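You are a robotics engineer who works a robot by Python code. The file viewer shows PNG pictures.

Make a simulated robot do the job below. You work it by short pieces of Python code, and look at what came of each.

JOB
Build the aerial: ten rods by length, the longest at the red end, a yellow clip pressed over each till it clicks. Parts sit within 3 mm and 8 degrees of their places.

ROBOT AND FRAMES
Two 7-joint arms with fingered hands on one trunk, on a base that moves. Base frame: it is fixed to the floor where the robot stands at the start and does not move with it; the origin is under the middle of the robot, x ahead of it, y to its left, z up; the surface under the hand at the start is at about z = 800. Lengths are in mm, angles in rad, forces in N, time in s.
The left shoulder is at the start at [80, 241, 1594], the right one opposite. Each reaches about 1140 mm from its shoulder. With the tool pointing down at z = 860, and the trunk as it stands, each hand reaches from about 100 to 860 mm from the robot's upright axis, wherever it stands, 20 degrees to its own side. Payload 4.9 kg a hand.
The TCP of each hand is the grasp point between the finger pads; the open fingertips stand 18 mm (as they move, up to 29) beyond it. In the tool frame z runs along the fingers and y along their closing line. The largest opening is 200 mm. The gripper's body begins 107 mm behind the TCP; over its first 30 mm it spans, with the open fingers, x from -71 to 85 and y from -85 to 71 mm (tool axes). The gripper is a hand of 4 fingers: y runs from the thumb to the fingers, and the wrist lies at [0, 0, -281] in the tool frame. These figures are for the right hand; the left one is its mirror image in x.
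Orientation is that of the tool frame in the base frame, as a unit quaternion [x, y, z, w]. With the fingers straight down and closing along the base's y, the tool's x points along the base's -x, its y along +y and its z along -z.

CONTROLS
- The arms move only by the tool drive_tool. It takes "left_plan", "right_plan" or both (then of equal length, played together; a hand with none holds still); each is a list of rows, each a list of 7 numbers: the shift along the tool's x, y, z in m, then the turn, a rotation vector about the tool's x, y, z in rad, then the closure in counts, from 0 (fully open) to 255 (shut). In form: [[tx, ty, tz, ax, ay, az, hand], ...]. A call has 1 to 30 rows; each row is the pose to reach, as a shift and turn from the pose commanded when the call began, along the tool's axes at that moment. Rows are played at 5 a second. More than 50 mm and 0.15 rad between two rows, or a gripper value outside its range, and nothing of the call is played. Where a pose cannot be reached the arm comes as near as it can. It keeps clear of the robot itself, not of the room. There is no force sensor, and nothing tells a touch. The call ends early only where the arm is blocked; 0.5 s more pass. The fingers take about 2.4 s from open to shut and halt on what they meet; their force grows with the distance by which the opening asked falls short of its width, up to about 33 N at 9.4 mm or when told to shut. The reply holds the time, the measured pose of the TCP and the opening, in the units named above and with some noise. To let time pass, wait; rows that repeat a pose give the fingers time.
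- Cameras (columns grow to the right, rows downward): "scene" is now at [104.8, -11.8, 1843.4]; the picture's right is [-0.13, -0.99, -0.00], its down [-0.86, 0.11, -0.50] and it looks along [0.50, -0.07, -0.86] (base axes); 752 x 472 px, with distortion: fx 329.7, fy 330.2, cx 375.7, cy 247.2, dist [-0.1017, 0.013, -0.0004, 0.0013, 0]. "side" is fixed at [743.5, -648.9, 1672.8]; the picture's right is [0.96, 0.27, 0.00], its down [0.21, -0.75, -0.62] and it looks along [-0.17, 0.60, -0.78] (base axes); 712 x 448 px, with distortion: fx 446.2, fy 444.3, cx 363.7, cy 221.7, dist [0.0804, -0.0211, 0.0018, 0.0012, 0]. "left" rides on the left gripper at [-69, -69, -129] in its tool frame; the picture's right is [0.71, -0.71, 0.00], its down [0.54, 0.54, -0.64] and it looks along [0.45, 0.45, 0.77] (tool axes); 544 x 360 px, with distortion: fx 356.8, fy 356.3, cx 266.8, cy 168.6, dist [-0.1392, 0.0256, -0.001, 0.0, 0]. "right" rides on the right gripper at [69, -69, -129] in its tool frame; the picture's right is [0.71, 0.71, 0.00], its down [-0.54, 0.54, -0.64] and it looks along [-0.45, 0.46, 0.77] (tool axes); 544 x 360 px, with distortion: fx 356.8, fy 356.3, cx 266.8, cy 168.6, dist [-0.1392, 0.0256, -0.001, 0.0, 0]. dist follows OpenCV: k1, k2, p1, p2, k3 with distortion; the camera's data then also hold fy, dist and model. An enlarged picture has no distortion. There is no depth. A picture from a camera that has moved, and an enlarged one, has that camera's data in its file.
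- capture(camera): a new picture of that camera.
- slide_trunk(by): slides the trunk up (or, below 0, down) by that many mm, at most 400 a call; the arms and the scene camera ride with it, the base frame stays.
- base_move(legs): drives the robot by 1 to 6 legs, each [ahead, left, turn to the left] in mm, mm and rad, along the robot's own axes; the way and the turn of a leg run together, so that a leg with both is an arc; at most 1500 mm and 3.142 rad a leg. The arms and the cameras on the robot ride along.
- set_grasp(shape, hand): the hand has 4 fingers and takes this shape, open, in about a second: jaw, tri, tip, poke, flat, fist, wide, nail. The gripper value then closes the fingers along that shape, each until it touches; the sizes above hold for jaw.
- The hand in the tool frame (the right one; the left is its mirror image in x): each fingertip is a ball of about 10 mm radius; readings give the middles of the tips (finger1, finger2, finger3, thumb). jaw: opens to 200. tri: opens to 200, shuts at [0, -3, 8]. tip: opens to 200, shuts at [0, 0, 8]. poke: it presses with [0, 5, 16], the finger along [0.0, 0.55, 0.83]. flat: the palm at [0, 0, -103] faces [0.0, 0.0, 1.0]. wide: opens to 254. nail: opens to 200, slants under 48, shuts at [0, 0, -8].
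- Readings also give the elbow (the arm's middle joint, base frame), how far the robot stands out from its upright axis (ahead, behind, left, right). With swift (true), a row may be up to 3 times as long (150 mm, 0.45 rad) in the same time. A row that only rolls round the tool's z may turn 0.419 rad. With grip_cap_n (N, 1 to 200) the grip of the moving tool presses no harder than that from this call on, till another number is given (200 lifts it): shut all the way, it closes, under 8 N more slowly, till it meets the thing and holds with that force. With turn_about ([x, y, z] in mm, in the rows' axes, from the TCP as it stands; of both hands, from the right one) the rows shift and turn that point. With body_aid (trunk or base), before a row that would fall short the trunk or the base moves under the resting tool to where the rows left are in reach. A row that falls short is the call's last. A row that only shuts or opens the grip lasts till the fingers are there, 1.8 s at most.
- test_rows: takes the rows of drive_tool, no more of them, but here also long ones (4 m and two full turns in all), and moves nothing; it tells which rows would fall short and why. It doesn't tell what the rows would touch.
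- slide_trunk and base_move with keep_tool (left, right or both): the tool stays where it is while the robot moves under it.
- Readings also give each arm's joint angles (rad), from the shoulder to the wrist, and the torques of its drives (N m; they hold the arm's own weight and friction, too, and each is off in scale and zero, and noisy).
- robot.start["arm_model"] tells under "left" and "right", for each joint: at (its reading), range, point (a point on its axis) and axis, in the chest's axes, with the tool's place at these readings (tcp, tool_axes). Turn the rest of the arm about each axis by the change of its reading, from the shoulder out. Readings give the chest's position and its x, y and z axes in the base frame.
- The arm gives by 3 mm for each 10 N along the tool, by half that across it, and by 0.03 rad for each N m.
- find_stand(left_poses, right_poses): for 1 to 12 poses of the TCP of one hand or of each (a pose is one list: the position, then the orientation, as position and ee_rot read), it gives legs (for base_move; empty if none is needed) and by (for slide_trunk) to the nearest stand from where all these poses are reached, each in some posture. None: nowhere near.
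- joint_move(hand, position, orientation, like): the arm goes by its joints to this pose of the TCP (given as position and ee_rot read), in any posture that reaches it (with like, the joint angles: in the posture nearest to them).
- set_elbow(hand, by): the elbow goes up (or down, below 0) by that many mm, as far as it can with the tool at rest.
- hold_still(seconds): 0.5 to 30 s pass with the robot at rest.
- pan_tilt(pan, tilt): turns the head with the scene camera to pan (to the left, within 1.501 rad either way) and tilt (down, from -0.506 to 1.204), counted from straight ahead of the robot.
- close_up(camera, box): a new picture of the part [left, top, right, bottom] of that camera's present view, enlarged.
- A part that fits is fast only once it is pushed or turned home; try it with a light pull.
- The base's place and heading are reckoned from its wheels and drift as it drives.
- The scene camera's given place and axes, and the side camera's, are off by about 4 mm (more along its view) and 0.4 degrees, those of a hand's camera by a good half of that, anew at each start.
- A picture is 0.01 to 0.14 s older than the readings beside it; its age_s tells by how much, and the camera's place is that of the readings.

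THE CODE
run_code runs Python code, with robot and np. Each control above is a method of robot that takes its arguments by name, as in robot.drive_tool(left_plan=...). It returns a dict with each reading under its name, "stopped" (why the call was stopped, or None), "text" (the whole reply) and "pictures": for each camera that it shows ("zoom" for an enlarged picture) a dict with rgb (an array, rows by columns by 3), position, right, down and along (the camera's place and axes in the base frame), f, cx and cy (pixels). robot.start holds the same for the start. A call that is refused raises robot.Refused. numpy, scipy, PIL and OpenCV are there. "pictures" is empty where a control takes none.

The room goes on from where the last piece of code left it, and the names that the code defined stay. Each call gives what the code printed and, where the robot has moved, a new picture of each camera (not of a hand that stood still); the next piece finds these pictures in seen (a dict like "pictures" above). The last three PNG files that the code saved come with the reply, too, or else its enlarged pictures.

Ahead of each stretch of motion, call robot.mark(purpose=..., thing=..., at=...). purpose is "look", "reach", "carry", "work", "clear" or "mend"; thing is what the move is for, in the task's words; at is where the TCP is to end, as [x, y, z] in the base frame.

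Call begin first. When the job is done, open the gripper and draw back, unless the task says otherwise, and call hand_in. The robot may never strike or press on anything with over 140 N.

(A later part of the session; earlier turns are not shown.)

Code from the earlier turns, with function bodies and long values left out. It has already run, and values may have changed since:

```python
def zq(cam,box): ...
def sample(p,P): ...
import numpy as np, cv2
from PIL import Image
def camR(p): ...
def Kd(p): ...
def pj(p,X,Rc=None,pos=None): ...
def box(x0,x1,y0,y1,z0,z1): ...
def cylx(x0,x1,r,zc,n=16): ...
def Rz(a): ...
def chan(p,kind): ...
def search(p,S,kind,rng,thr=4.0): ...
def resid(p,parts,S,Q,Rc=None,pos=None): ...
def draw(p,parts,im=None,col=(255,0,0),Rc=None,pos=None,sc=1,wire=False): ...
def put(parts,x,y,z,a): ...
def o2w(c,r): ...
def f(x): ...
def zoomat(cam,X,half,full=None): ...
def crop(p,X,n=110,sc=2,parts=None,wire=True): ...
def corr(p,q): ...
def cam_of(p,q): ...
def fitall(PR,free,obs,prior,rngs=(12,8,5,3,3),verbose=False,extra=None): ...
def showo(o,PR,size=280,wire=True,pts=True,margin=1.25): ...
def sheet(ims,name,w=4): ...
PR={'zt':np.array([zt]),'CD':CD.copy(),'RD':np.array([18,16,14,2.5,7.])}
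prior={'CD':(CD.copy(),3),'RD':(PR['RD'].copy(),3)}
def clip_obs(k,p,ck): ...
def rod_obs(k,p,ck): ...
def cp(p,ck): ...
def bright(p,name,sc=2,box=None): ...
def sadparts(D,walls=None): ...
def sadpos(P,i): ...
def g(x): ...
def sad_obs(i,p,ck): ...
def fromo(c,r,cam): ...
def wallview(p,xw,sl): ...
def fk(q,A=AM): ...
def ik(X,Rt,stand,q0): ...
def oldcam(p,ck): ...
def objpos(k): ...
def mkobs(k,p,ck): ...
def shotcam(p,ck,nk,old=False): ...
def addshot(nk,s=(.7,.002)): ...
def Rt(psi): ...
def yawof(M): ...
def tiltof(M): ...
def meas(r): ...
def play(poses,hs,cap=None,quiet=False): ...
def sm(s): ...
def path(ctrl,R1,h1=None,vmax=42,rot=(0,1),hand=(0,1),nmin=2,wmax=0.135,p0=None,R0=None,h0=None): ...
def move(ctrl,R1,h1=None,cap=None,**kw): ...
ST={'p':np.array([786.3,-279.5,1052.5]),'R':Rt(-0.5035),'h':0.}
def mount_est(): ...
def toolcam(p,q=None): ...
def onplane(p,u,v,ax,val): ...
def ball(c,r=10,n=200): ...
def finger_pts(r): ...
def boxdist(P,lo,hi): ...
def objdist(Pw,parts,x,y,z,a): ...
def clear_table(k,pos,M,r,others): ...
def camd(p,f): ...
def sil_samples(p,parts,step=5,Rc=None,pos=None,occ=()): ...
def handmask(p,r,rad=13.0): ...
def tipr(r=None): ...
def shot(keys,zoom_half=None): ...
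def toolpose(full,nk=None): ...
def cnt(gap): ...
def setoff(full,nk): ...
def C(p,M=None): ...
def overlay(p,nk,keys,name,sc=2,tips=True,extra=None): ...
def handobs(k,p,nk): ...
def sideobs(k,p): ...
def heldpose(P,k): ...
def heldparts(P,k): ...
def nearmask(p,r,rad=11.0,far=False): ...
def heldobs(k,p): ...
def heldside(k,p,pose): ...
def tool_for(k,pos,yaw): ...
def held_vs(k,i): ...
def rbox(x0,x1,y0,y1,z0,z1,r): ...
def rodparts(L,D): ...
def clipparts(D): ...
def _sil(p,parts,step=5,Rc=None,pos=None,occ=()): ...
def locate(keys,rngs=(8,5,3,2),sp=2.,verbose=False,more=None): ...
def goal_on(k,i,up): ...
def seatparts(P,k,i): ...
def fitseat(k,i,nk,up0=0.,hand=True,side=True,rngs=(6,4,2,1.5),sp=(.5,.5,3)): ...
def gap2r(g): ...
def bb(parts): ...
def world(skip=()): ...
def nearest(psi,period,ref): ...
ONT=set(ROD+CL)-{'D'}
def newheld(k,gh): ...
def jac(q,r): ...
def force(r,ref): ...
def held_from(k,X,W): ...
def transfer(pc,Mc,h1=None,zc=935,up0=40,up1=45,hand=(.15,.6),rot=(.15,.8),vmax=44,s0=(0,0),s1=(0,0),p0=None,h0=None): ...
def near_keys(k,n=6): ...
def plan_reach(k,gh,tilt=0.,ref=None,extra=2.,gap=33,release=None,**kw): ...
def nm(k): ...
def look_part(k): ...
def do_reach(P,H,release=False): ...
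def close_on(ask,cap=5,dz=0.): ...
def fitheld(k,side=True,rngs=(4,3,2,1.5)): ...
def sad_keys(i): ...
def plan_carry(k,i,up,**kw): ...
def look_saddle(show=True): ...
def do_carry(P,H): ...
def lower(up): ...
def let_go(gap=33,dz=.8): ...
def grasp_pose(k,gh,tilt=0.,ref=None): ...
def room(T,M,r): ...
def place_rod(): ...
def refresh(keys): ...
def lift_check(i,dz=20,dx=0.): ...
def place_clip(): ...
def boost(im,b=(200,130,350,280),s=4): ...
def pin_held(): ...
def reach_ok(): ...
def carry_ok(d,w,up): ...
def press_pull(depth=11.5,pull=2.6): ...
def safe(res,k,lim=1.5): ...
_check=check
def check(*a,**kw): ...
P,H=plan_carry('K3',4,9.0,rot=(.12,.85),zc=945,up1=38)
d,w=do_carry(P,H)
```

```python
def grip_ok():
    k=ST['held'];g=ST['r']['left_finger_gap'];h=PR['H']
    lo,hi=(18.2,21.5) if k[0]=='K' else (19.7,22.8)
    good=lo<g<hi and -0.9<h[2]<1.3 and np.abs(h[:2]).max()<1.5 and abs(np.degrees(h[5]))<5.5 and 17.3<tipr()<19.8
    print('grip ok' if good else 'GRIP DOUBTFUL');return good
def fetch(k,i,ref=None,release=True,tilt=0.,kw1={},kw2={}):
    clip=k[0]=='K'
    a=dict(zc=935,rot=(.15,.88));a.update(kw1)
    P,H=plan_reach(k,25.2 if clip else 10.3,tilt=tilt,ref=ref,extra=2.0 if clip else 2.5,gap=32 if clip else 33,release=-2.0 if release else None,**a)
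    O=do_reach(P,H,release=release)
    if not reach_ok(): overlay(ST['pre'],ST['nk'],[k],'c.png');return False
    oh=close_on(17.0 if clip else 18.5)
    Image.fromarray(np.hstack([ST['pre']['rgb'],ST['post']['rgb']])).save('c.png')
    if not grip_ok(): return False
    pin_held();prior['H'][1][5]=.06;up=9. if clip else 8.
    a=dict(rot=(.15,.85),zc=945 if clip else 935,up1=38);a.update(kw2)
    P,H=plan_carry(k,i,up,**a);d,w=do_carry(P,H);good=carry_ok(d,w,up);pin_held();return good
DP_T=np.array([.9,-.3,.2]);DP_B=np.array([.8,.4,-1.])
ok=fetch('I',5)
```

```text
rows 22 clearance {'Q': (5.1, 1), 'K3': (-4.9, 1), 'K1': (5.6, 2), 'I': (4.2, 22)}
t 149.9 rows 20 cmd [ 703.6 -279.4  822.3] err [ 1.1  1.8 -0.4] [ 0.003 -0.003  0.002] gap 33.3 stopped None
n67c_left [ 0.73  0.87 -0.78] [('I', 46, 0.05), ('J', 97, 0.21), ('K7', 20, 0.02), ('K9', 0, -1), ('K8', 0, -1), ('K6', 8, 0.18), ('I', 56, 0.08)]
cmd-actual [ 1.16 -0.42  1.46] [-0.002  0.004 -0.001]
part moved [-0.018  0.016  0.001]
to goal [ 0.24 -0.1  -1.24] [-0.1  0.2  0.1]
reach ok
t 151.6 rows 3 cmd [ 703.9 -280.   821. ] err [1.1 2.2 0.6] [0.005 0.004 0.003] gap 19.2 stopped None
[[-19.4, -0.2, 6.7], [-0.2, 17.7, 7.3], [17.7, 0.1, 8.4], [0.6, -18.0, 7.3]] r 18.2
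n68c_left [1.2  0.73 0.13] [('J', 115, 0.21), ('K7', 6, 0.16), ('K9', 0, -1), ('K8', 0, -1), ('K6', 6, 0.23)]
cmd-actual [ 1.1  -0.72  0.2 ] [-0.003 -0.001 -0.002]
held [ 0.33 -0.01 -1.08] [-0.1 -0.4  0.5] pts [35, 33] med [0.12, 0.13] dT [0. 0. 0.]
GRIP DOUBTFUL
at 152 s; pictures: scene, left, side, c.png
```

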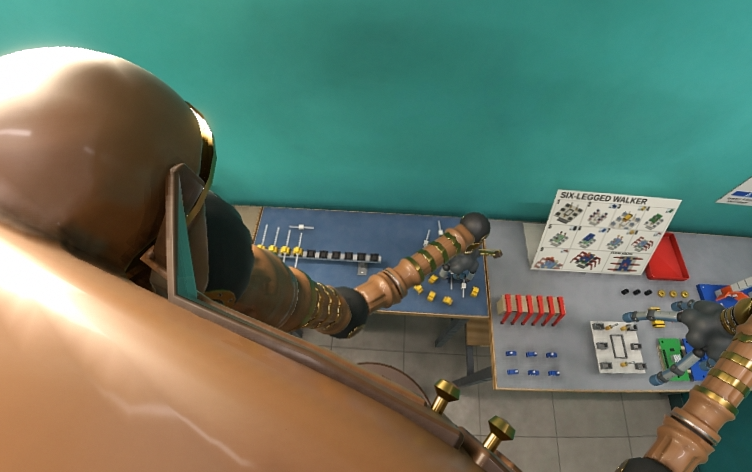

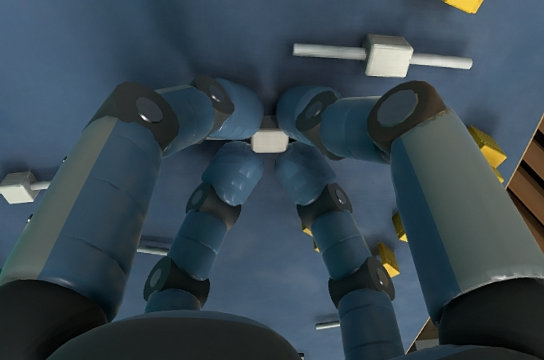

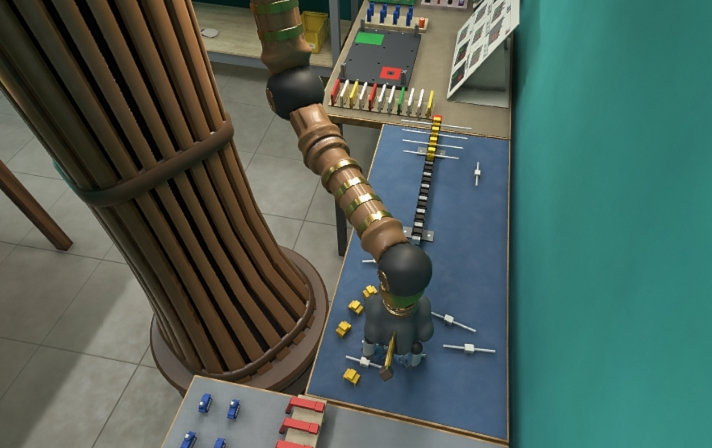

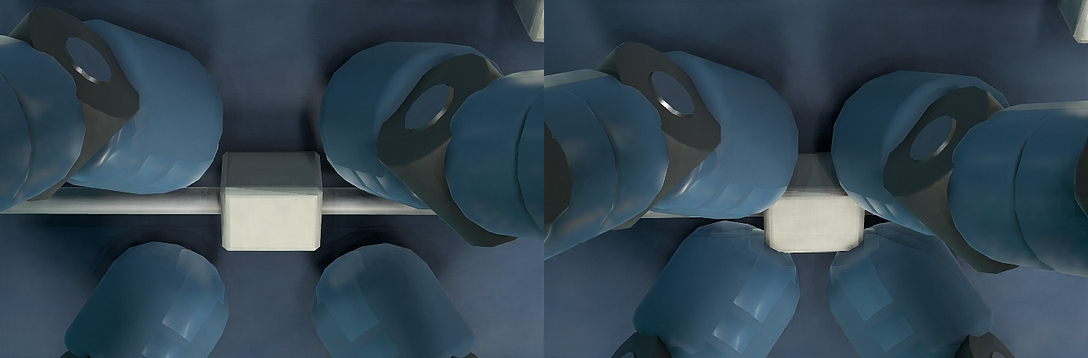

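```python
r=play([(ST['p']+[0,0,-.6],ST['R'])],[cnt(15.2)],cap=5);print(r['left_fingertips'])
ok=lift_check(5)
```

```text
t 152.1 rows 1 cmd [ 703.9 -280.   820.4] err [-1.2  2.4 -1.2] [0.005 0.004 0.003] gap 19.8 stopped None
[[-18.2, -0.1, 7.1], [-0.2, 17.7, 7.3], [17.8, 0.0, 7.0], [-1.2, -19.1, 7.2]]
t 153.0 rows 3 cmd [ 703.9 -280.   840.4] err [ 0.1  0.2 -0.6] [0.005 0.004 0.003] gap 19.5 stopped None
[[-18.2, -0.1, 7.1], [-0.2, 17.7, 7.3], [17.4, 0.1, 8.4], [-1.2, -19.1, 7.2]]
n69c_left [-0.09 -0.3  -0.15] [('J', 123, 0.18), ('K7', 0, -1), ('K9', 0, -1), ('K8', 0, -1), ('K6', 22, 0.08)]
cmd-actual [1.24 0.27 0.67] [-0.004 -0.001 -0.001]
held [ 0.1   0.04 -1.09] [ 0.2 -0.4  0.2] pts [32, 31, 35] med [0.1, 0.14, 0.28] dT [-0.1 -0.   0. ]
hold ok
at 153 s; pictures: scene, left, side, b.png
```

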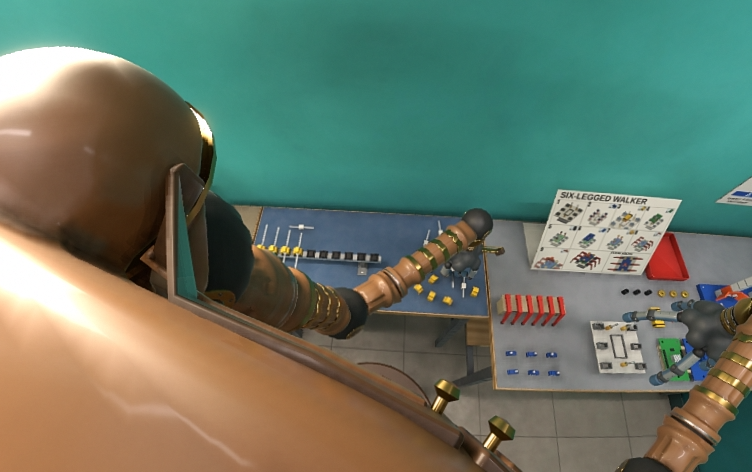

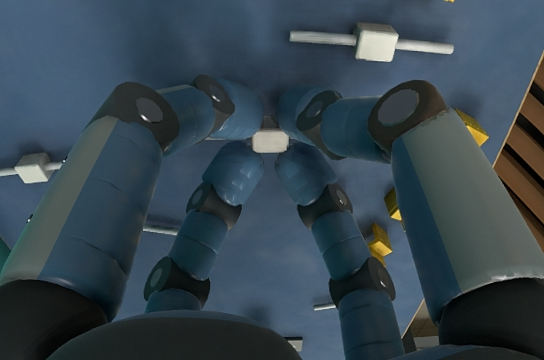

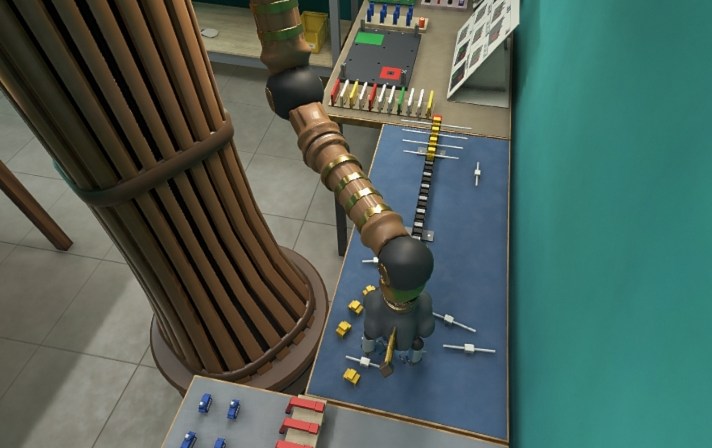

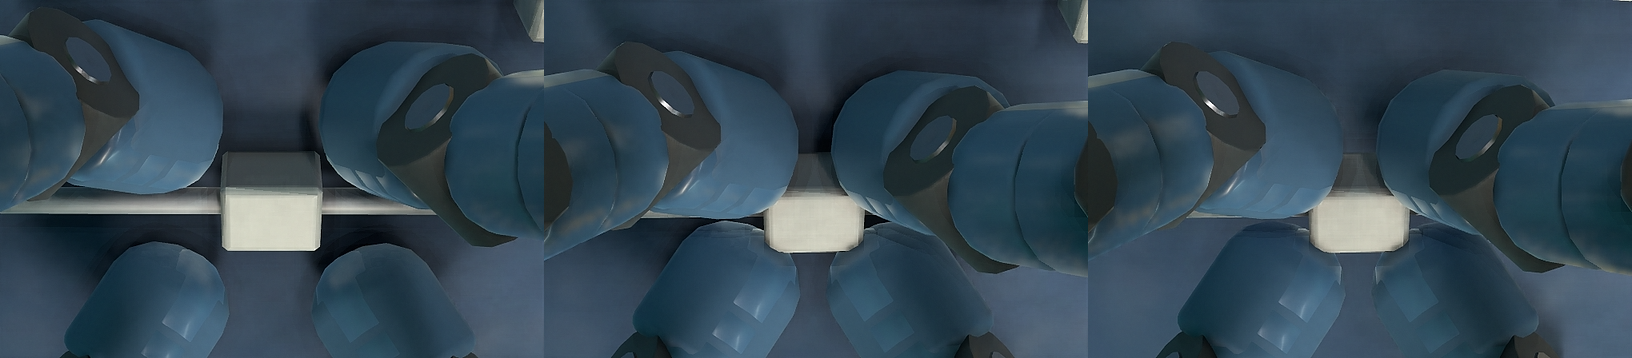

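```python
def place_rod():
    d,w=lower(float(np.clip(2.0+PR['H'][2],1.0,2.2)))
    if abs(d[0])<.8 and abs(d[1])<.9 and d[2]<3.9 and abs(w[2])<2.5:
        s=let_go();good=abs(s[2])<.6 and np.abs(np.degrees(s[3:])).max()<3 and np.abs(s[:2]).max()<.8
        print('SEATED' if good else 'SEAT DOUBTFUL');return good
    print('NOT RELEASED');return False
pin_held();prior['H'][1][5]=.06
P,H=plan_carry('I',5,8.0,rot=(.15,.85),zc=935,up1=38)
d,w=do_carry(P,H)
if carry_ok(d,w,8): pin_held();ok=place_rod()
```

```text
rows 19 clearance {'K3': (4.9, 19), 'boom': (5.9, 19), 'held:boom': (4.6, 19)}
t 157.2 rows 19 cmd [683.7 194.8 893.8] err [-2.4  0.4  1.3] [ 0.003 -0.003 -0.005] gap 19.9 stopped None
r 18.3
n70c_left [-0.56 -0.97 -0.76] [('S5', 11, 0.04), ('S6', 110, 0.08)]
cmd-actual [ 1.46  0.47 -0.48] [-0.002  0.002  0.003]
held [ 0.1  -0.07 -1.11] [ 0.1 -0.3 -0.3] pts [36, 33, 44] med [0.09, 0.15, 0.58] dT [0.1 0.2 0.2]
part vs saddle: along -0.12 across 0.63 up 7.45 rot [ 0.  -0.  -0.8]
carry ok
t 158.2 rows 3 cmd [684.3 194.9 887.4] err [-1.3  1.2  1.7] [ 0.004 -0.002 -0.003] gap 19.9 stopped None
n71c_left [-1.44 -1.06 -0.33] [('S5', 7, 0.08), ('S6', 102, 0.07)]
cmd-actual [ 1.18  0.25 -1.37] [-0.005  0.002  0.002]
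held [ 0.11  0.01 -1.11] [ 0.2 -0.4 -0. ] pts [36, 31, 49] med [0.14, 0.24, 0.46] dT [0.1 0.1 0.1]
part vs saddle: along 0.35 across -0.32 up 1.90 rot [ 0.2 -0.1  0.4]
t 159.6 rows 2 cmd [684.3 194.9 888.2] err [-0.8  2.6  1.6] [ 0.004 -0.002 -0.003] gap 32.7 stopped None
n72c_left [-0.01 -2.05 -0.38] [('S5', 30, 0.08), ('S6', 101, 0.06)]
cmd-actual [ 0.92  0.05 -1.21] [-0.006  0.003  0.002]
seat I 5 [-0.03  0.    0.03] [1.  0.4 0.2] sd [0.43 0.26 0.58]
SEATED
at 160 s; pictures: scene, left, side, a.png, b.png
```

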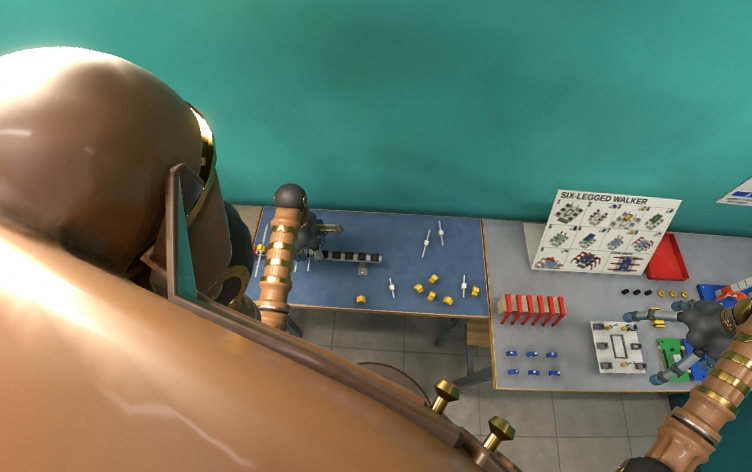

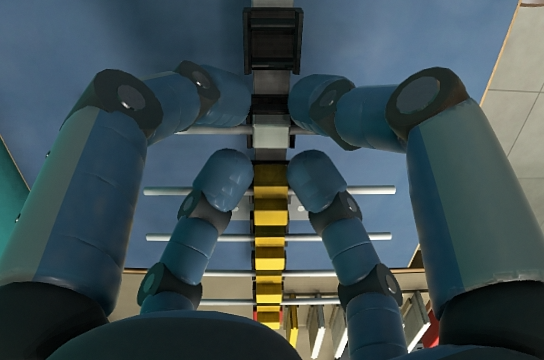

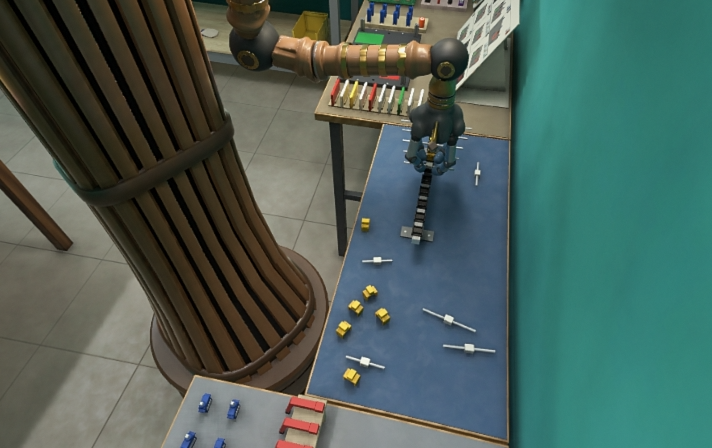

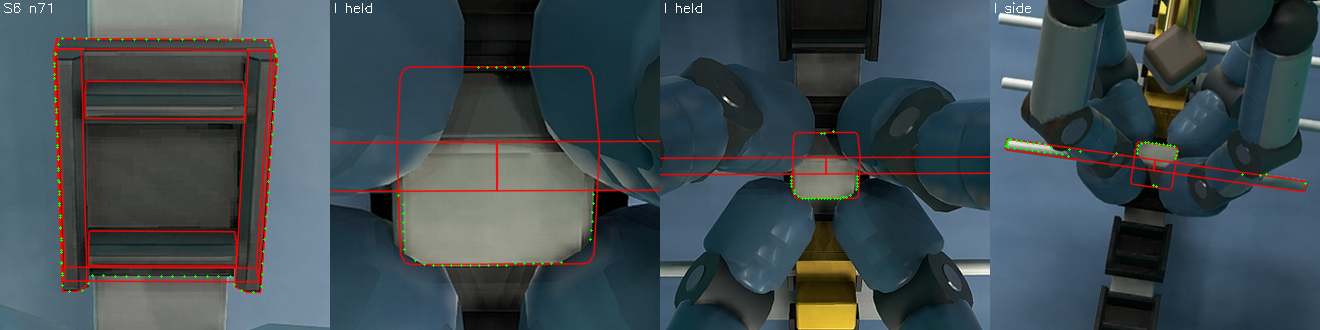

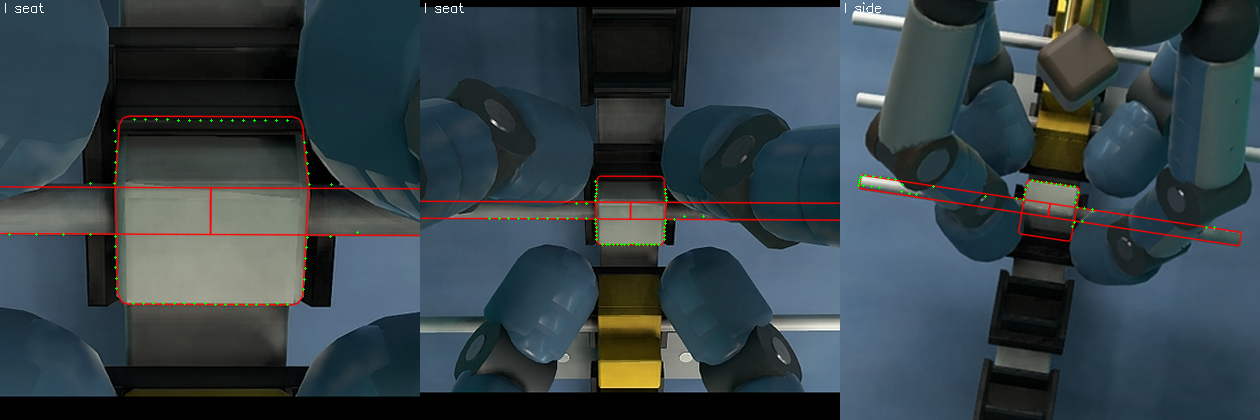

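```python
for k,ref in (('K5',-40),('K6',-80),('K7',0),('K7',-170),('K8',-150),('K8',20),('K9',-70),('K10',-150)):
    T,M=grasp_pose(k,25.2,0,np.radians(ref));q,e=ik(T,M,(143.6,-56.6,-.505,0),np.array([0,.2,0.2,1.4,0,-1.6,np.radians(ref)+1.9]))
    print(k,round(np.degrees(yawof(M))),clear_table(k,T,M,25.5,list(ONT)),q.round(2),round(e,1))
T,M=grasp_pose('J',10.3);print('J',clear_table('J',T,M,26,list(ONT)))
T,M=grasp_pose('E',10.3);print('E',clear_table('E',T,M,26,list(ONT)))
```

```text
K5 -36 {} [ 0.08 -0.45  0.    1.98 -0.   -1.53  1.35] 0.0
K6 -89 {'K8': 3.2} [-0.27 -0.1   0.    1.7  -0.   -1.6   0.8 ] 0.0
K7 7 {} [-0.28  0.04 -0.    1.55 -0.   -1.59  2.48] 0.0
K7 -173 {} [-0.28  0.04 -0.    1.55 -0.   -1.59 -0.66] 0.0
K8 -157 {} [-0.38 -0.06 -0.    1.65  0.   -1.6  -0.29] 0.0
K8 23 {} [-0.38 -0.06 -0.    1.65  0.   -1.6   2.85] 0.0
K9 -69 {} [-0.47  0.02  0.    1.56  0.   -1.59  1.34] 0.0
K10 -151 {} [-0.49  0.25  0.    1.27  0.   -1.53 -0.06] 0.0
J {'K10': -6.6}
E {}
at 160 s; pictures: none, as the robot has not moved
```

```python
_close=close_on
def close_on(ask,cap=5,dz=-.45): return _close(min(ask,17.5),cap,dz)
def grip_ok():
    k=ST['held'];g=ST['r']['left_finger_gap'];h=PR['H']
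    lo,hi=(18.2,21.8) if k[0]=='K' else (19.0,22.8)
    good=lo<g<hi and (-0.7 if k[0]=='K' else -1.2)<h[2]<1.5 and np.abs(h[:2]).max()<1.5 and abs(np.degrees(h[5]))<5.5 and 17.3<tipr()<19.8
    print('grip ok' if good else 'GRIP DOUBTFUL');return good
ok=fetch('K8',5,ref=np.radians(-150),release=False,kw1=dict(rot=(.1,.92)),kw2=dict(rot=(.1,.9)))
```

```text
rows 23 clearance {'boom': (3.0, 1), 'K3': (3.2, 1), 'I': (4.5, 1), 'K8': (4.2, 23)}
t 164.7 rows 23 cmd [ 606.4 -215.2  836.7] err [-0.3 -0.   0. ] [ 0.009 -0.002  0.004] gap 31.9 stopped None
n73c_left [ 1.41  0.17 -0.11] [('K8', 41, 0.03), ('K6', 7, 0.01), ('K9', 18, 0.11), ('K7', 27, 0.05), ('J', 3, 0.16), ('E', 80, 0.12), ('K10', 0, -1), ('K8', 50, 0.04)]
cmd-actual [ 1.14 -0.81  0.24] [-0.006  0.001 -0.001]
part moved [-0.038 -0.032 -0.001]
to goal [ 0.2  -0.54 -1.96] [-0.4  0.1 -0.1]
reach ok
t 165.9 rows 3 cmd [ 606.1 -215.5  834.3] err [-0.6  1.6  0.6] [ 0.009 -0.003  0.004] gap 20.0 stopped None
[[-17.8, -1.2, 7.6], [0.8, 17.6, 7.8], [18.9, 0.2, 8.3], [0.2, -19.6, 8.0]] r 18.5
n74c_left [2.39 0.93 0.42] [('K6', 0, -1), ('K9', 4, 0.15), ('K7', 21, 0.08), ('J', 0, -1), ('E', 75, 0.11), ('K10', 0, -1)]
cmd-actual [ 0.83 -0.77  0.01] [-0.006  0.004 -0.003]
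held [-0.27  0.21  0.29] [-0.5  1.6 -1.4] pts [88, 87] med [0.08, 0.06] dT [0. 0. 0.]
grip ok
rows 24 clearance {'held:boom': (5.6, 24)}
t 171.1 rows 24 cmd [684.  194.9 908.3] err [-1.8  0.4  1.8] [ 0.004  0.001 -0.003] gap 18.6 stopped None
r 18.2
n75c_left [-0.32 -0.59 -0.38] [('S5', 30, 0.05), ('S6', 106, 0.05)]
cmd-actual [ 1.49  0.12 -1.32] [-0.003 -0.001  0.003]
held [-0.12  0.1   0.23] [-0.7  1.4 -1.5] pts [88, 85, 43] med [0.13, 0.09, 0.09] dT [-0.1 -0.1 -0.1]
part vs saddle: along 0.65 across 0.50 up 9.26 rot [-0.2 -0.3 -0.3]
carry ok
at 171 s; pictures: scene, left, side, c.png, a.png
```

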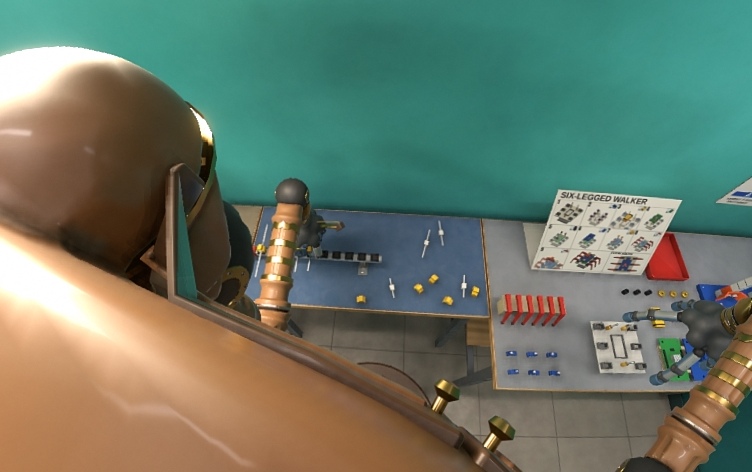

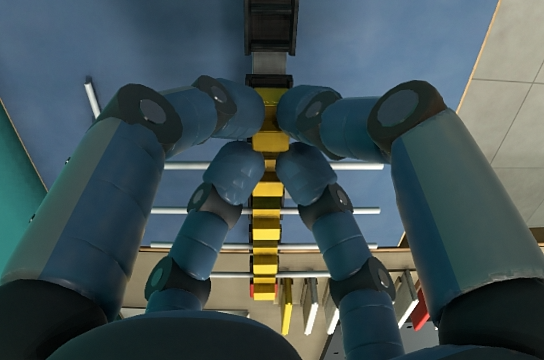

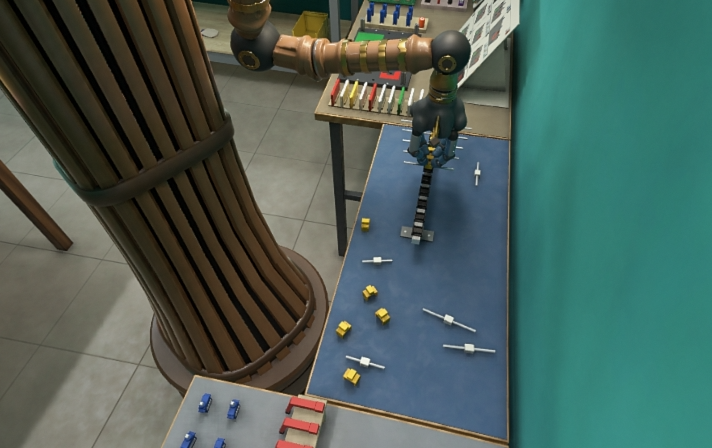

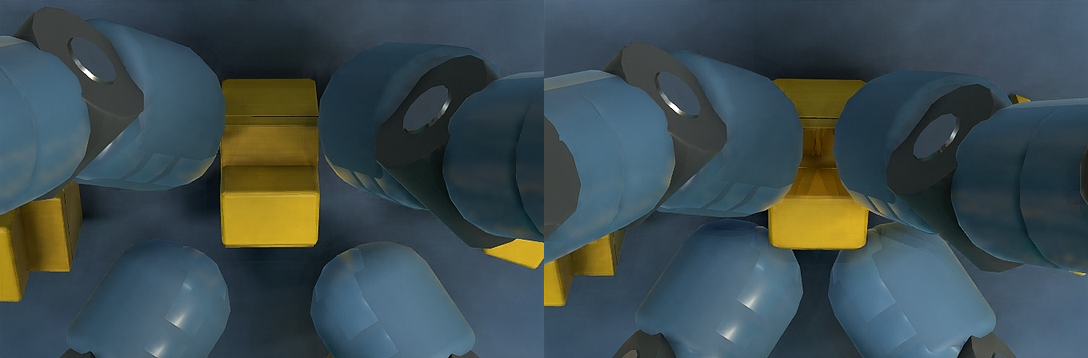

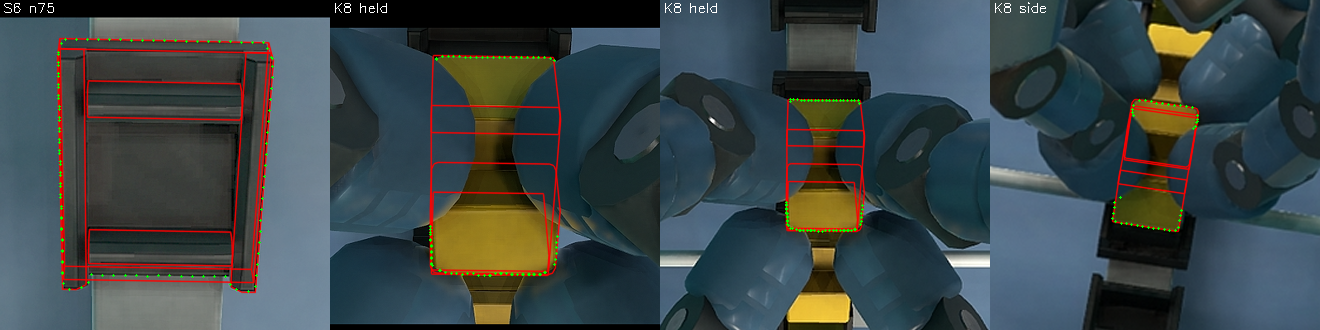

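```python
ok=place_clip()
if ok:
    Image.open('b.png').save('d.png');ok=fetch('F',6)
```

```text
t 172.1 rows 3 cmd [684.6 194.4 899.7] err [-1.   1.1  2.1] [0.004 0.001 0.001] gap 18.7 stopped None
n76c_left [-1.09  0.05 -0.9 ] [('S5', 23, 0.02), ('S6', 97, 0.05)]
cmd-actual [ 0.77  0.24 -1.61] [-0.001  0.002  0.002]
held [-0.06  0.16  0.16] [-0.7  1.5 -1.6] pts [88, 82, 43] med [0.11, 0.09, 0.14] dT [-0.2  0.   0.1]
part vs saddle: along -0.24 across -0.73 up 0.82 rot [-0.1  0.2 -0.1]
t 173.1 rows 4 cmd [684.2 194.5 887.7] err [-0.1  1.7 11.7] [ 0.004 -0.006  0.001] gap 20.2 stopped None
n77c_left [-0.03 -1.48  0.43] [('S5', 22, 0.06), ('S6', 102, 0.05)]
cmd-actual [  0.61   0.48 -12.02] [-0.004  0.008  0.   ]
seat K8 5 [-0.04  0.02 -0.43] [-0.2  0.6  0.3] sd [0.27 0.34 0.67]
t 174.0 rows 3 cmd [684.2 194.5 901.8] err [-0.2  2.6 -0.3] [0.003 0.003 0.001] gap 19.0 stopped None
n78c_left [-0.93 -0.86 -0.71] [('S5', 23, 0.04), ('S6', 101, 0.05)]
cmd-actual [0.45 0.1  0.81] [-0.001  0.     0.002]
seat K8 5 [-0.04 -0.05 -0.48] [-0.1  0.8  0.1] sd [0.27 0.32 0.64]
PRESS F [  5.2  -0.6 -31.2] seat -0.43 tool 32.2 | PULL F [ 3.1 -0.1  4.2] seat -0.48 tool 33.5 lag 2.13
CLICKED
rows 19 clearance {'I': (4.4, 1), 'K8': (-4.6, 1), 'K3': (5.6, 2), 'F': (4.1, 19)}
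t 178.7 rows 17 cmd [ 801.6 -186.7  822.3] err [-0.1  1.1  0.7] [0.003 0.001 0.004] gap 33.0 stopped None
n79c_left [ 1.6  -0.14  0.29] [('F', 46, 0.02), ('G', 115, 0.19), ('F', 58, 0.07)]
cmd-actual [ 0.71 -0.5  -0.29] [-0.003  0.002 -0.004]
part moved [-0.014 -0.004  0.002]
to goal [-0.2  -0.2  -2.99] [-0.2  0.1 -0.1]
reach ok
t 180.0 rows 3 cmd [ 801.3 -187.4  818.8] err [-1.2  1.2  0.7] [ 0.005 -0.001  0.006] gap 21.2 stopped None
[[-18.9, 0.2, 6.6], [-0.1, 18.8, 7.6], [18.0, -0.5, 7.5], [-0.3, -18.6, 6.9]] r 18.6
n80c_left [0.42 0.32 0.78] [('G', 127, 0.2)]
cmd-actual [ 1.   -0.57 -0.29] [-0.004  0.004 -0.005]
held [-0.11  0.03  0.64] [ 0.1  0.2 -0.3] pts [43, 39] med [0.08, 0.06] dT [0. 0. 0.]
grip ok
rows 16 clearance {'K8': (4.5, 16), 'boom': (4.2, 16), 'held:boom': (4.6, 16)}
t 183.6 rows 16 cmd [686.3 152.9 892.1] err [-0.3  2.3  0. ] [ 0.006 -0.001  0.003] gap 20.6 stopped None
r 18.4
n81c_left [-0.53 -0.28 -0.92] [('S6', 10, 0.03), ('S7', 100, 0.09)]
cmd-actual [ 1.01 -0.31 -0.05] [-0.003  0.002 -0.003]
held [-0.11 -0.42  0.53] [-0.1  0.3 -1.3] pts [40, 37, 33] med [0.08, 0.08, 0.16] dT [-0.   0.1  0.1]
part vs saddle: along 0.30 across 0.14 up 6.95 rot [ 0.  -0.  -0.8]
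carry ok
at 184 s; pictures: scene, left, side, d.png, c.png, a.png
```

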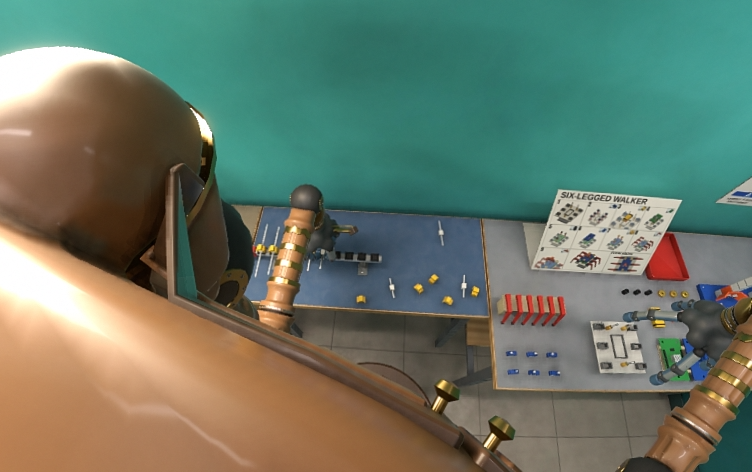

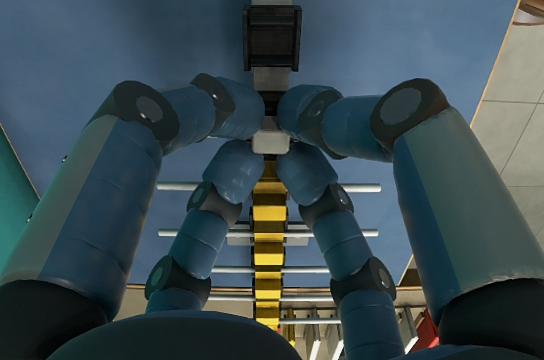

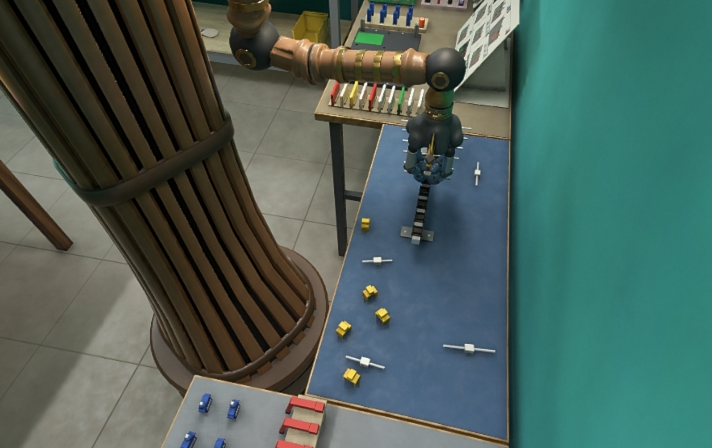

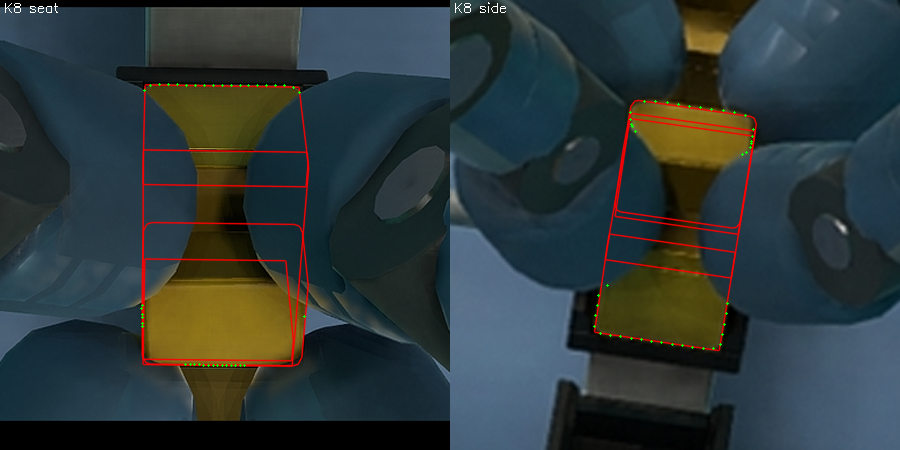

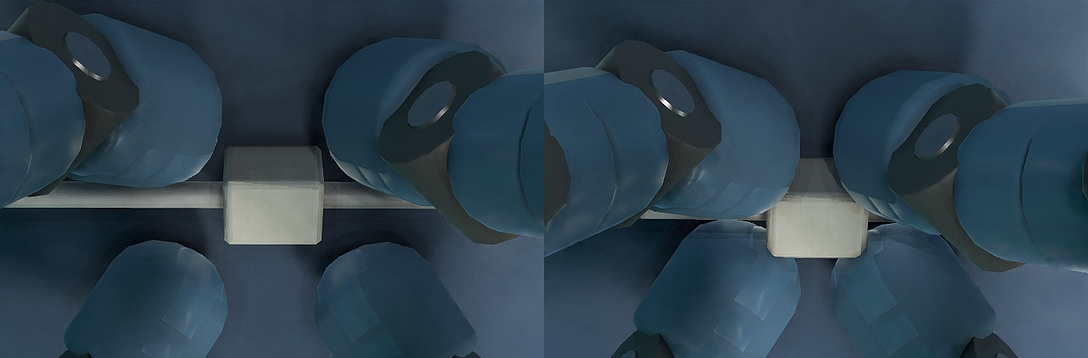

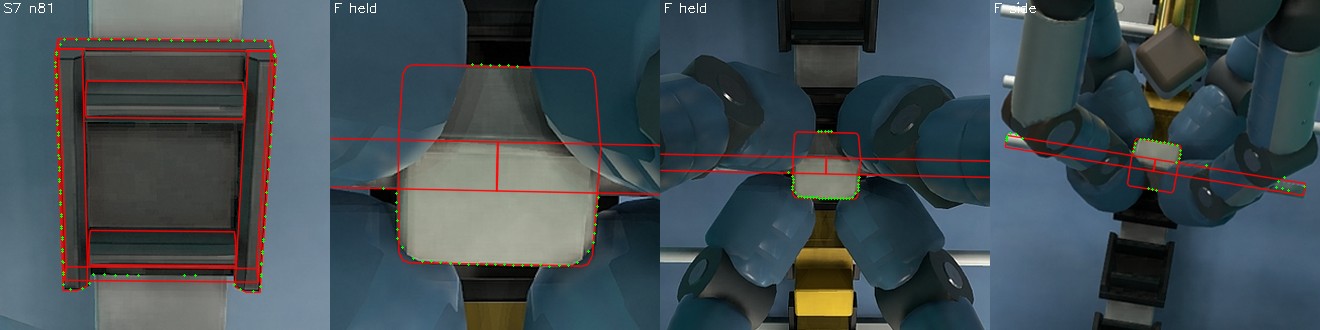

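```python
ok=place_rod()
if ok:
    Image.open('b.png').save('d.png');ok=fetch('K7',6,ref=0.,release=False)
```

```text
t 184.5 rows 3 cmd [686.5 152.6 887.3] err [-1.3  1.8  2.6] [ 0.007 -0.003 -0.003] gap 20.6 stopped None
n82c_left [-1.    0.91 -0.04] [('S6', 7, 0.01), ('S7', 97, 0.08)]
cmd-actual [ 0.95 -0.15 -1.34] [-0.005  0.003  0.002]
held [-0.11 -0.44  0.53] [-0.1  0.3 -1.4] pts [37, 35, 28] med [0.07, 0.03, 0.15] dT [0.2 0.2 0.2]
part vs saddle: along -0.16 across -0.06 up 3.48 rot [ 0.1 -0.  -0.4]
t 186.1 rows 2 cmd [686.5 152.6 888.1] err [-1.1  1.6 -0.2] [ 0.004  0.    -0.003] gap 33.0 stopped None
n83c_left [-1.76 -0.37 -0.39] [('S6', 28, 0.03), ('S7', 100, 0.08)]
cmd-actual [ 0.53 -0.17 -1.36] [-0.004  0.004  0.004]
seat F 6 [ 0.05  0.13 -0.22] [ 1.  -0.4  0.7] sd [0.42 0.28 0.63]
SEATED
rows 16 clearance {'boom': (3.3, 1), 'K8': (3.6, 1), 'F': (4.4, 1), 'K7': (4.1, 16)}
t 189.7 rows 16 cmd [ 666.3 -218.4  836.7] err [-0.2  1.  -1.1] [ 0.004 -0.002  0.002] gap 32.6 stopped None
n84c_left [-0.27 -0.06 -0.52] [('K7', 34, 0.04), ('K6', 60, 0.06), ('K9', 0, -1), ('J', 98, 0.25), ('E', 0, -1), ('K7', 53, 0.07)]
cmd-actual [ 1.35 -0.94  0.56] [-0.005  0.003  0.   ]
part moved [0.015 0.029 0.   ]
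to goal [ 0.47 -0.61 -1.64] [-0.3  0.2  0. ]
reach ok
t 191.2 rows 3 cmd [ 667.1 -219.3  834.6] err [-0.2  1.   1. ] [0.001 0.004 0.001] gap 21.4 stopped None
[[-19.0, -0.1, 7.2], [-0.2, 18.0, 6.9], [18.3, 0.1, 8.1], [-0.3, -19.1, 6.7]] r 18.6
n85c_left [0.14 0.53 1.  ] [('K6', 55, 0.05), ('K9', 0, -1), ('J', 101, 0.22), ('E', 0, -1)]
cmd-actual [ 0.92 -0.39 -0.62] [-0.001 -0.002 -0.   ]
held [ 0.39 -0.54 -0.5 ] [-1.3  0.2 -0.3] pts [62, 85] med [0.12, 0.14] dT [0. 0. 0.]
grip ok
rows 16 clearance {'held:boom': (5.6, 16)}
t 194.8 rows 16 cmd [685.9 152.5 909.1] err [-1.8  0.7  0.4] [0.    0.001 0.003] gap 20.7 stopped None
r 18.6
n86c_left [-0.55 -1.73  0.06] [('S6', 28, 0.09), ('S7', 105, 0.05)]
cmd-actual [ 1.26 -0.07 -1.15] [ 0.001 -0.002 -0.002]
held [ 0.65 -0.99 -0.48] [-1.8 -0.1 -0.5] pts [67, 86, 45] med [0.17, 0.15, 0.09] dT [-0.1  0.   0. ]
part vs saddle: along 0.88 across -0.18 up 9.16 rot [-0.4 -0.3 -0.1]
carry ok
at 195 s; pictures: scene, left, side, d.png, c.png, a.png
```

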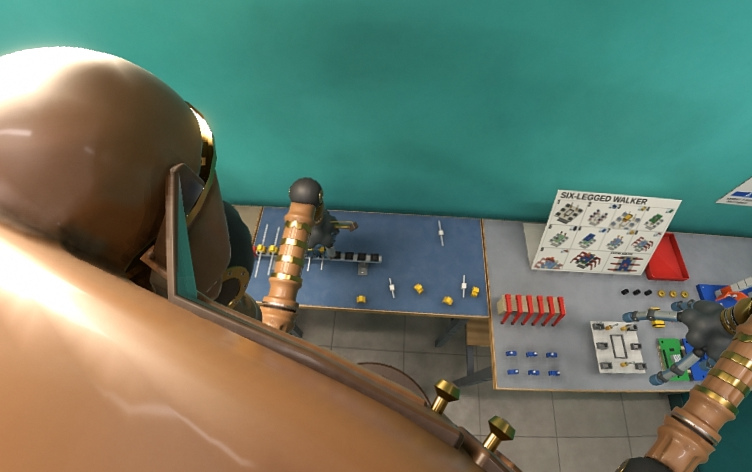

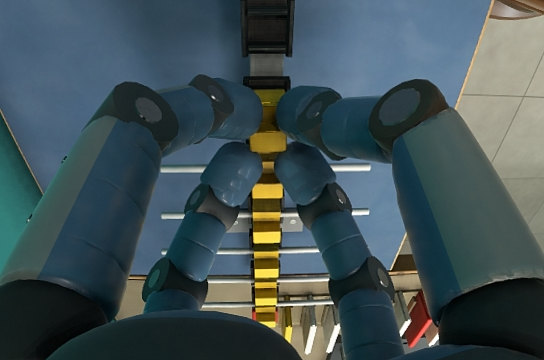

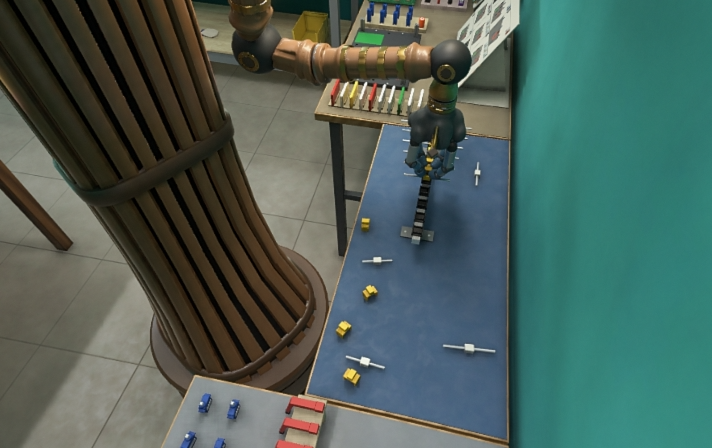

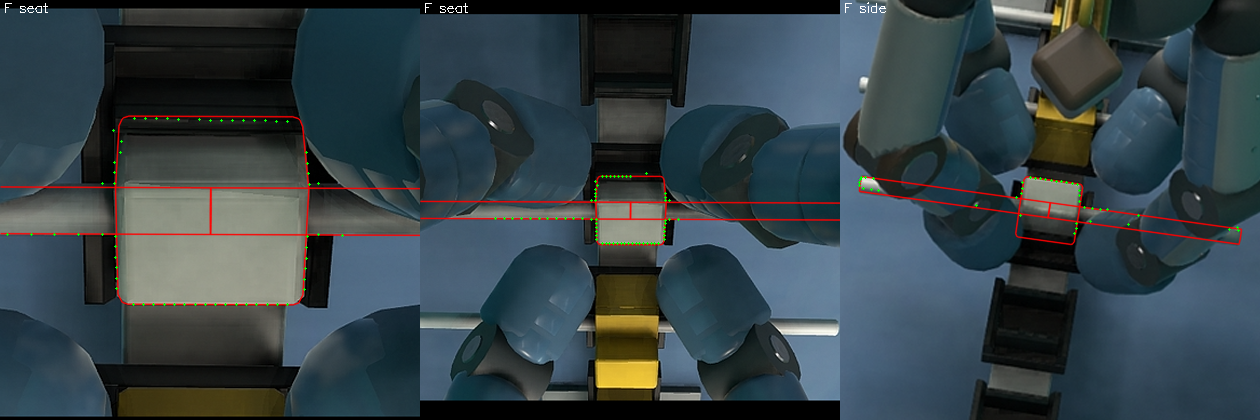

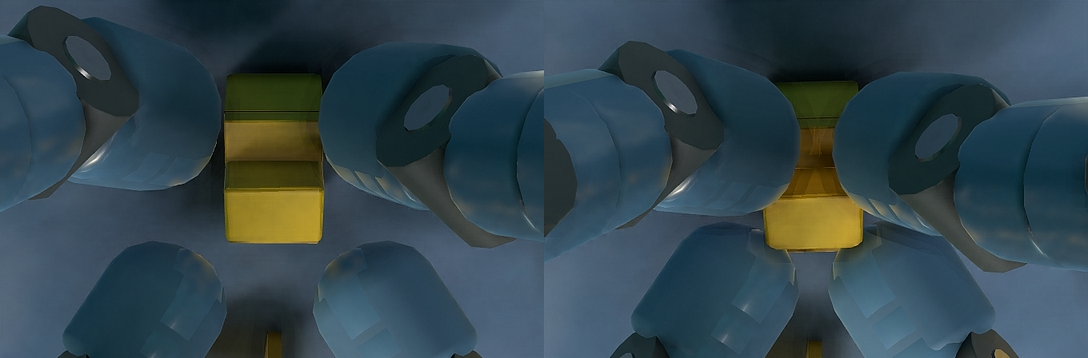

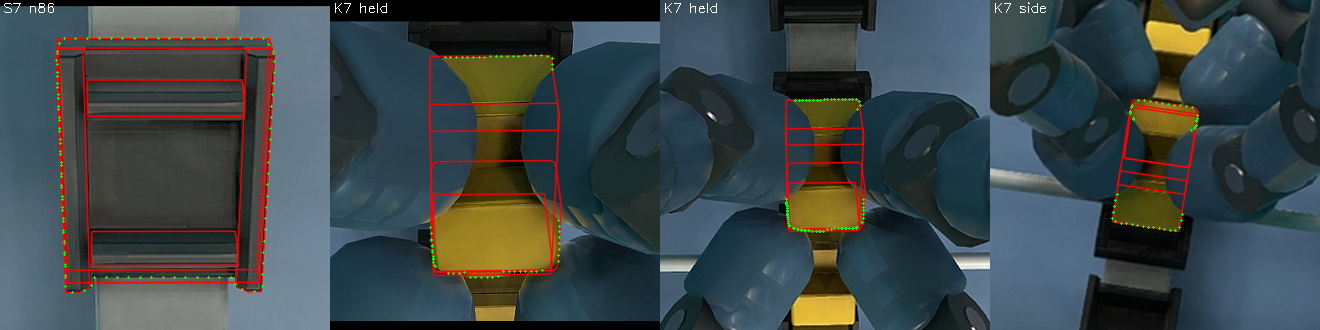

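```python
prior['H']=(PR['H'].copy(),[1,1,.35,.1,.05,.1]);oh=fitheld('K7',rngs=(4,3,2,1.5));held_vs('K7',6)
sheet([showo(o,PR,450,margin=m) for o,m in zip(oh,(1.3,1.5,1.6))],'a.png',3)
```

```text
held [ 0.73 -1.04 -0.52] [-2.4 -0.  -0.2] pts [70, 86, 45] med [0.14, 0.11, 0.08] dT [-0.2  0.   0. ]
part vs saddle: along 0.93 across -0.48 up 9.12 rot [-1.  -0.2  0.2]
at 195 s; pictures: a.png
```

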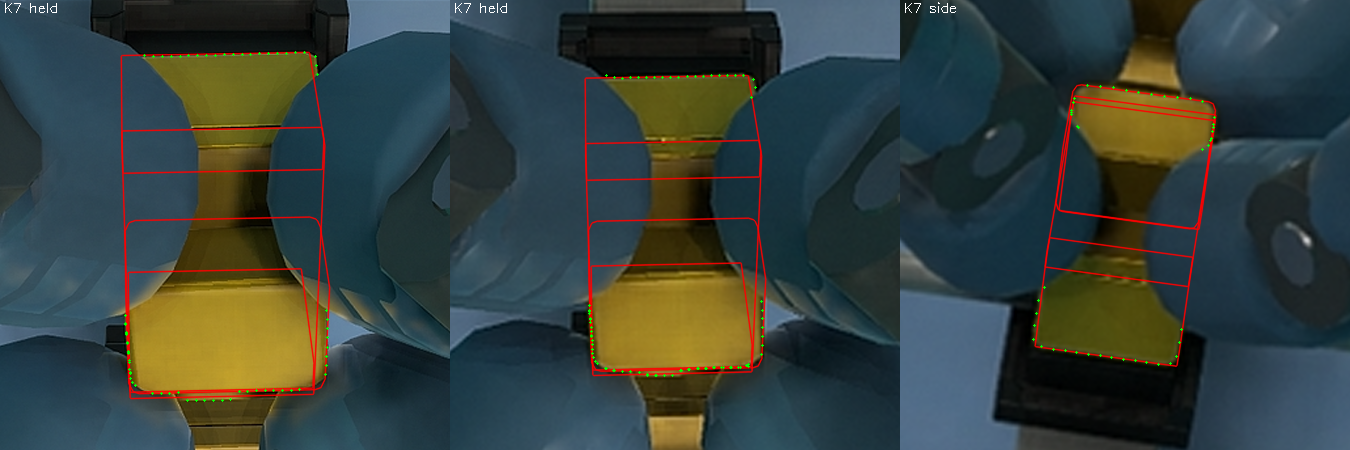

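```python
pin_held();ok=place_clip()
if ok:
    Image.open('b.png').save('d.png');ok=fetch('G',7)
```

```text
t 195.8 rows 3 cmd [686.1 151.7 900.6] err [-1.2  1.9  1.5] [ 0.004 -0.001 -0.002] gap 20.3 stopped None
n87c_left [ 0.86 -1.14 -0.56] [('S6', 23, 0.09), ('S7', 101, 0.05)]
cmd-actual [ 1.1   0.12 -1.39] [-0.004  0.002  0.003]
held [ 0.71 -1.17 -0.59] [-2.5  0.1 -0.3] pts [69, 85, 44] med [0.2, 0.12, 0.1] dT [-0.2  0.1  0.1]
part vs saddle: along -0.14 across -0.46 up 0.77 rot [-0.3 -0.1 -0.4]
t 196.7 rows 4 cmd [685.8 151.7 888.6] err [-0.   1.3  9.9] [ 0.008 -0.008  0.   ] gap 21.0 stopped None
n88c_left [-0.2  -0.22 -0.05] [('S6', 23, 0.13), ('S7', 101, 0.05)]
cmd-actual [ -0.03   0.34 -11.02] [-0.005  0.01   0.001]
seat K7 6 [-0.   -0.11 -0.57] [0.3 0.1 0.2] sd [0.28 0.33 0.78]
t 197.7 rows 3 cmd [685.8 151.7 902.7] err [-1.4  1.7 -2.1] [ 0.004 -0.    -0.004] gap 19.8 stopped None
n89c_left [ 0.68 -0.3  -1.03] [('S6', 22, 0.05), ('S7', 100, 0.06)]
cmd-actual [ 0.47 -0.39  1.31] [-0.005  0.002  0.004]
seat K7 6 [-0.02 -0.02 -0.62] [-0.4  1.1  0.6] sd [0.27 0.34 0.7 ]
PRESS F [  0.   -2.9 -25.7] seat -0.57 tool 32.2 | PULL F [-2.1  0.3  6.8] seat -0.62 tool 34.0 lag 2.47
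CLICKED
rows 20 clearance {'F': (4.6, 1), 'K7': (-5.4, 1), 'body wall': (23.0, 18), 'G': (4.2, 20)}
t 202.7 rows 18 cmd [ 850.2 -237.9  822.3] err [-0.8  1.1  0.9] [0.003 0.003 0.001] gap 34.3 stopped None
n90c_left [0.85 0.41 0.32] [('G', 48, 0.02), ('G', 57, 0.07)]
cmd-actual [1.68 0.08 0.34] [-0.001 -0.     0.002]
part moved [ 0.02  -0.006  0.001]
to goal [ 0.8   0.38 -2.36] [-0.1 -0.   0.2]
reach ok
t 204.3 rows 3 cmd [ 851.1 -238.   819.5] err [ 0.   0.8 -0.1] [ 0.004  0.004 -0.002] gap 21.4 stopped None
[[-17.0, 0.9, 7.1], [0.1, 19.5, 6.8], [18.5, -0.5, 7.1], [-0.7, -19.2, 7.1]] r 18.6
n91c_left [0. 0. 0.] []
cmd-actual [ 1.2  -0.54  0.34] [-0.005 -0.     0.004]
held [-0.12  0.28  0.68] [-0.2 -0.5  2.2] pts [50, 48] med [0.1, 0.05] dT [0. 0. 0.]
grip ok
rows 17 clearance {'body wall': (22.2, 2), 'K7': (3.8, 17), 'boom': (4.1, 17), 'held:boom': (4.6, 17)}
t 208.2 rows 17 cmd [688.9 110.8 892. ] err [-1.1  1.9  1.1] [0.005 0.001 0.004] gap 20.4 stopped None
r 18.1
n92c_left [-1.05 -0.25  0.19] [('S7', 9, 0.04), ('S8', 110, 0.06)]
cmd-actual [ 1.35  0.54 -0.61] [-0.006  0.003 -0.004]
held [-0.12  0.03  0.62] [-0.3 -0.6  3.5] pts [48, 43, 29] med [0.08, 0.07, 0.19] dT [-0.  -0.1 -0.1]
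part vs saddle: along -0.26 across 0.49 up 7.55 rot [ 0.3 -0.3  1.6]
carry ok
at 208 s; pictures: scene, left, side, d.png, c.png, a.png
```

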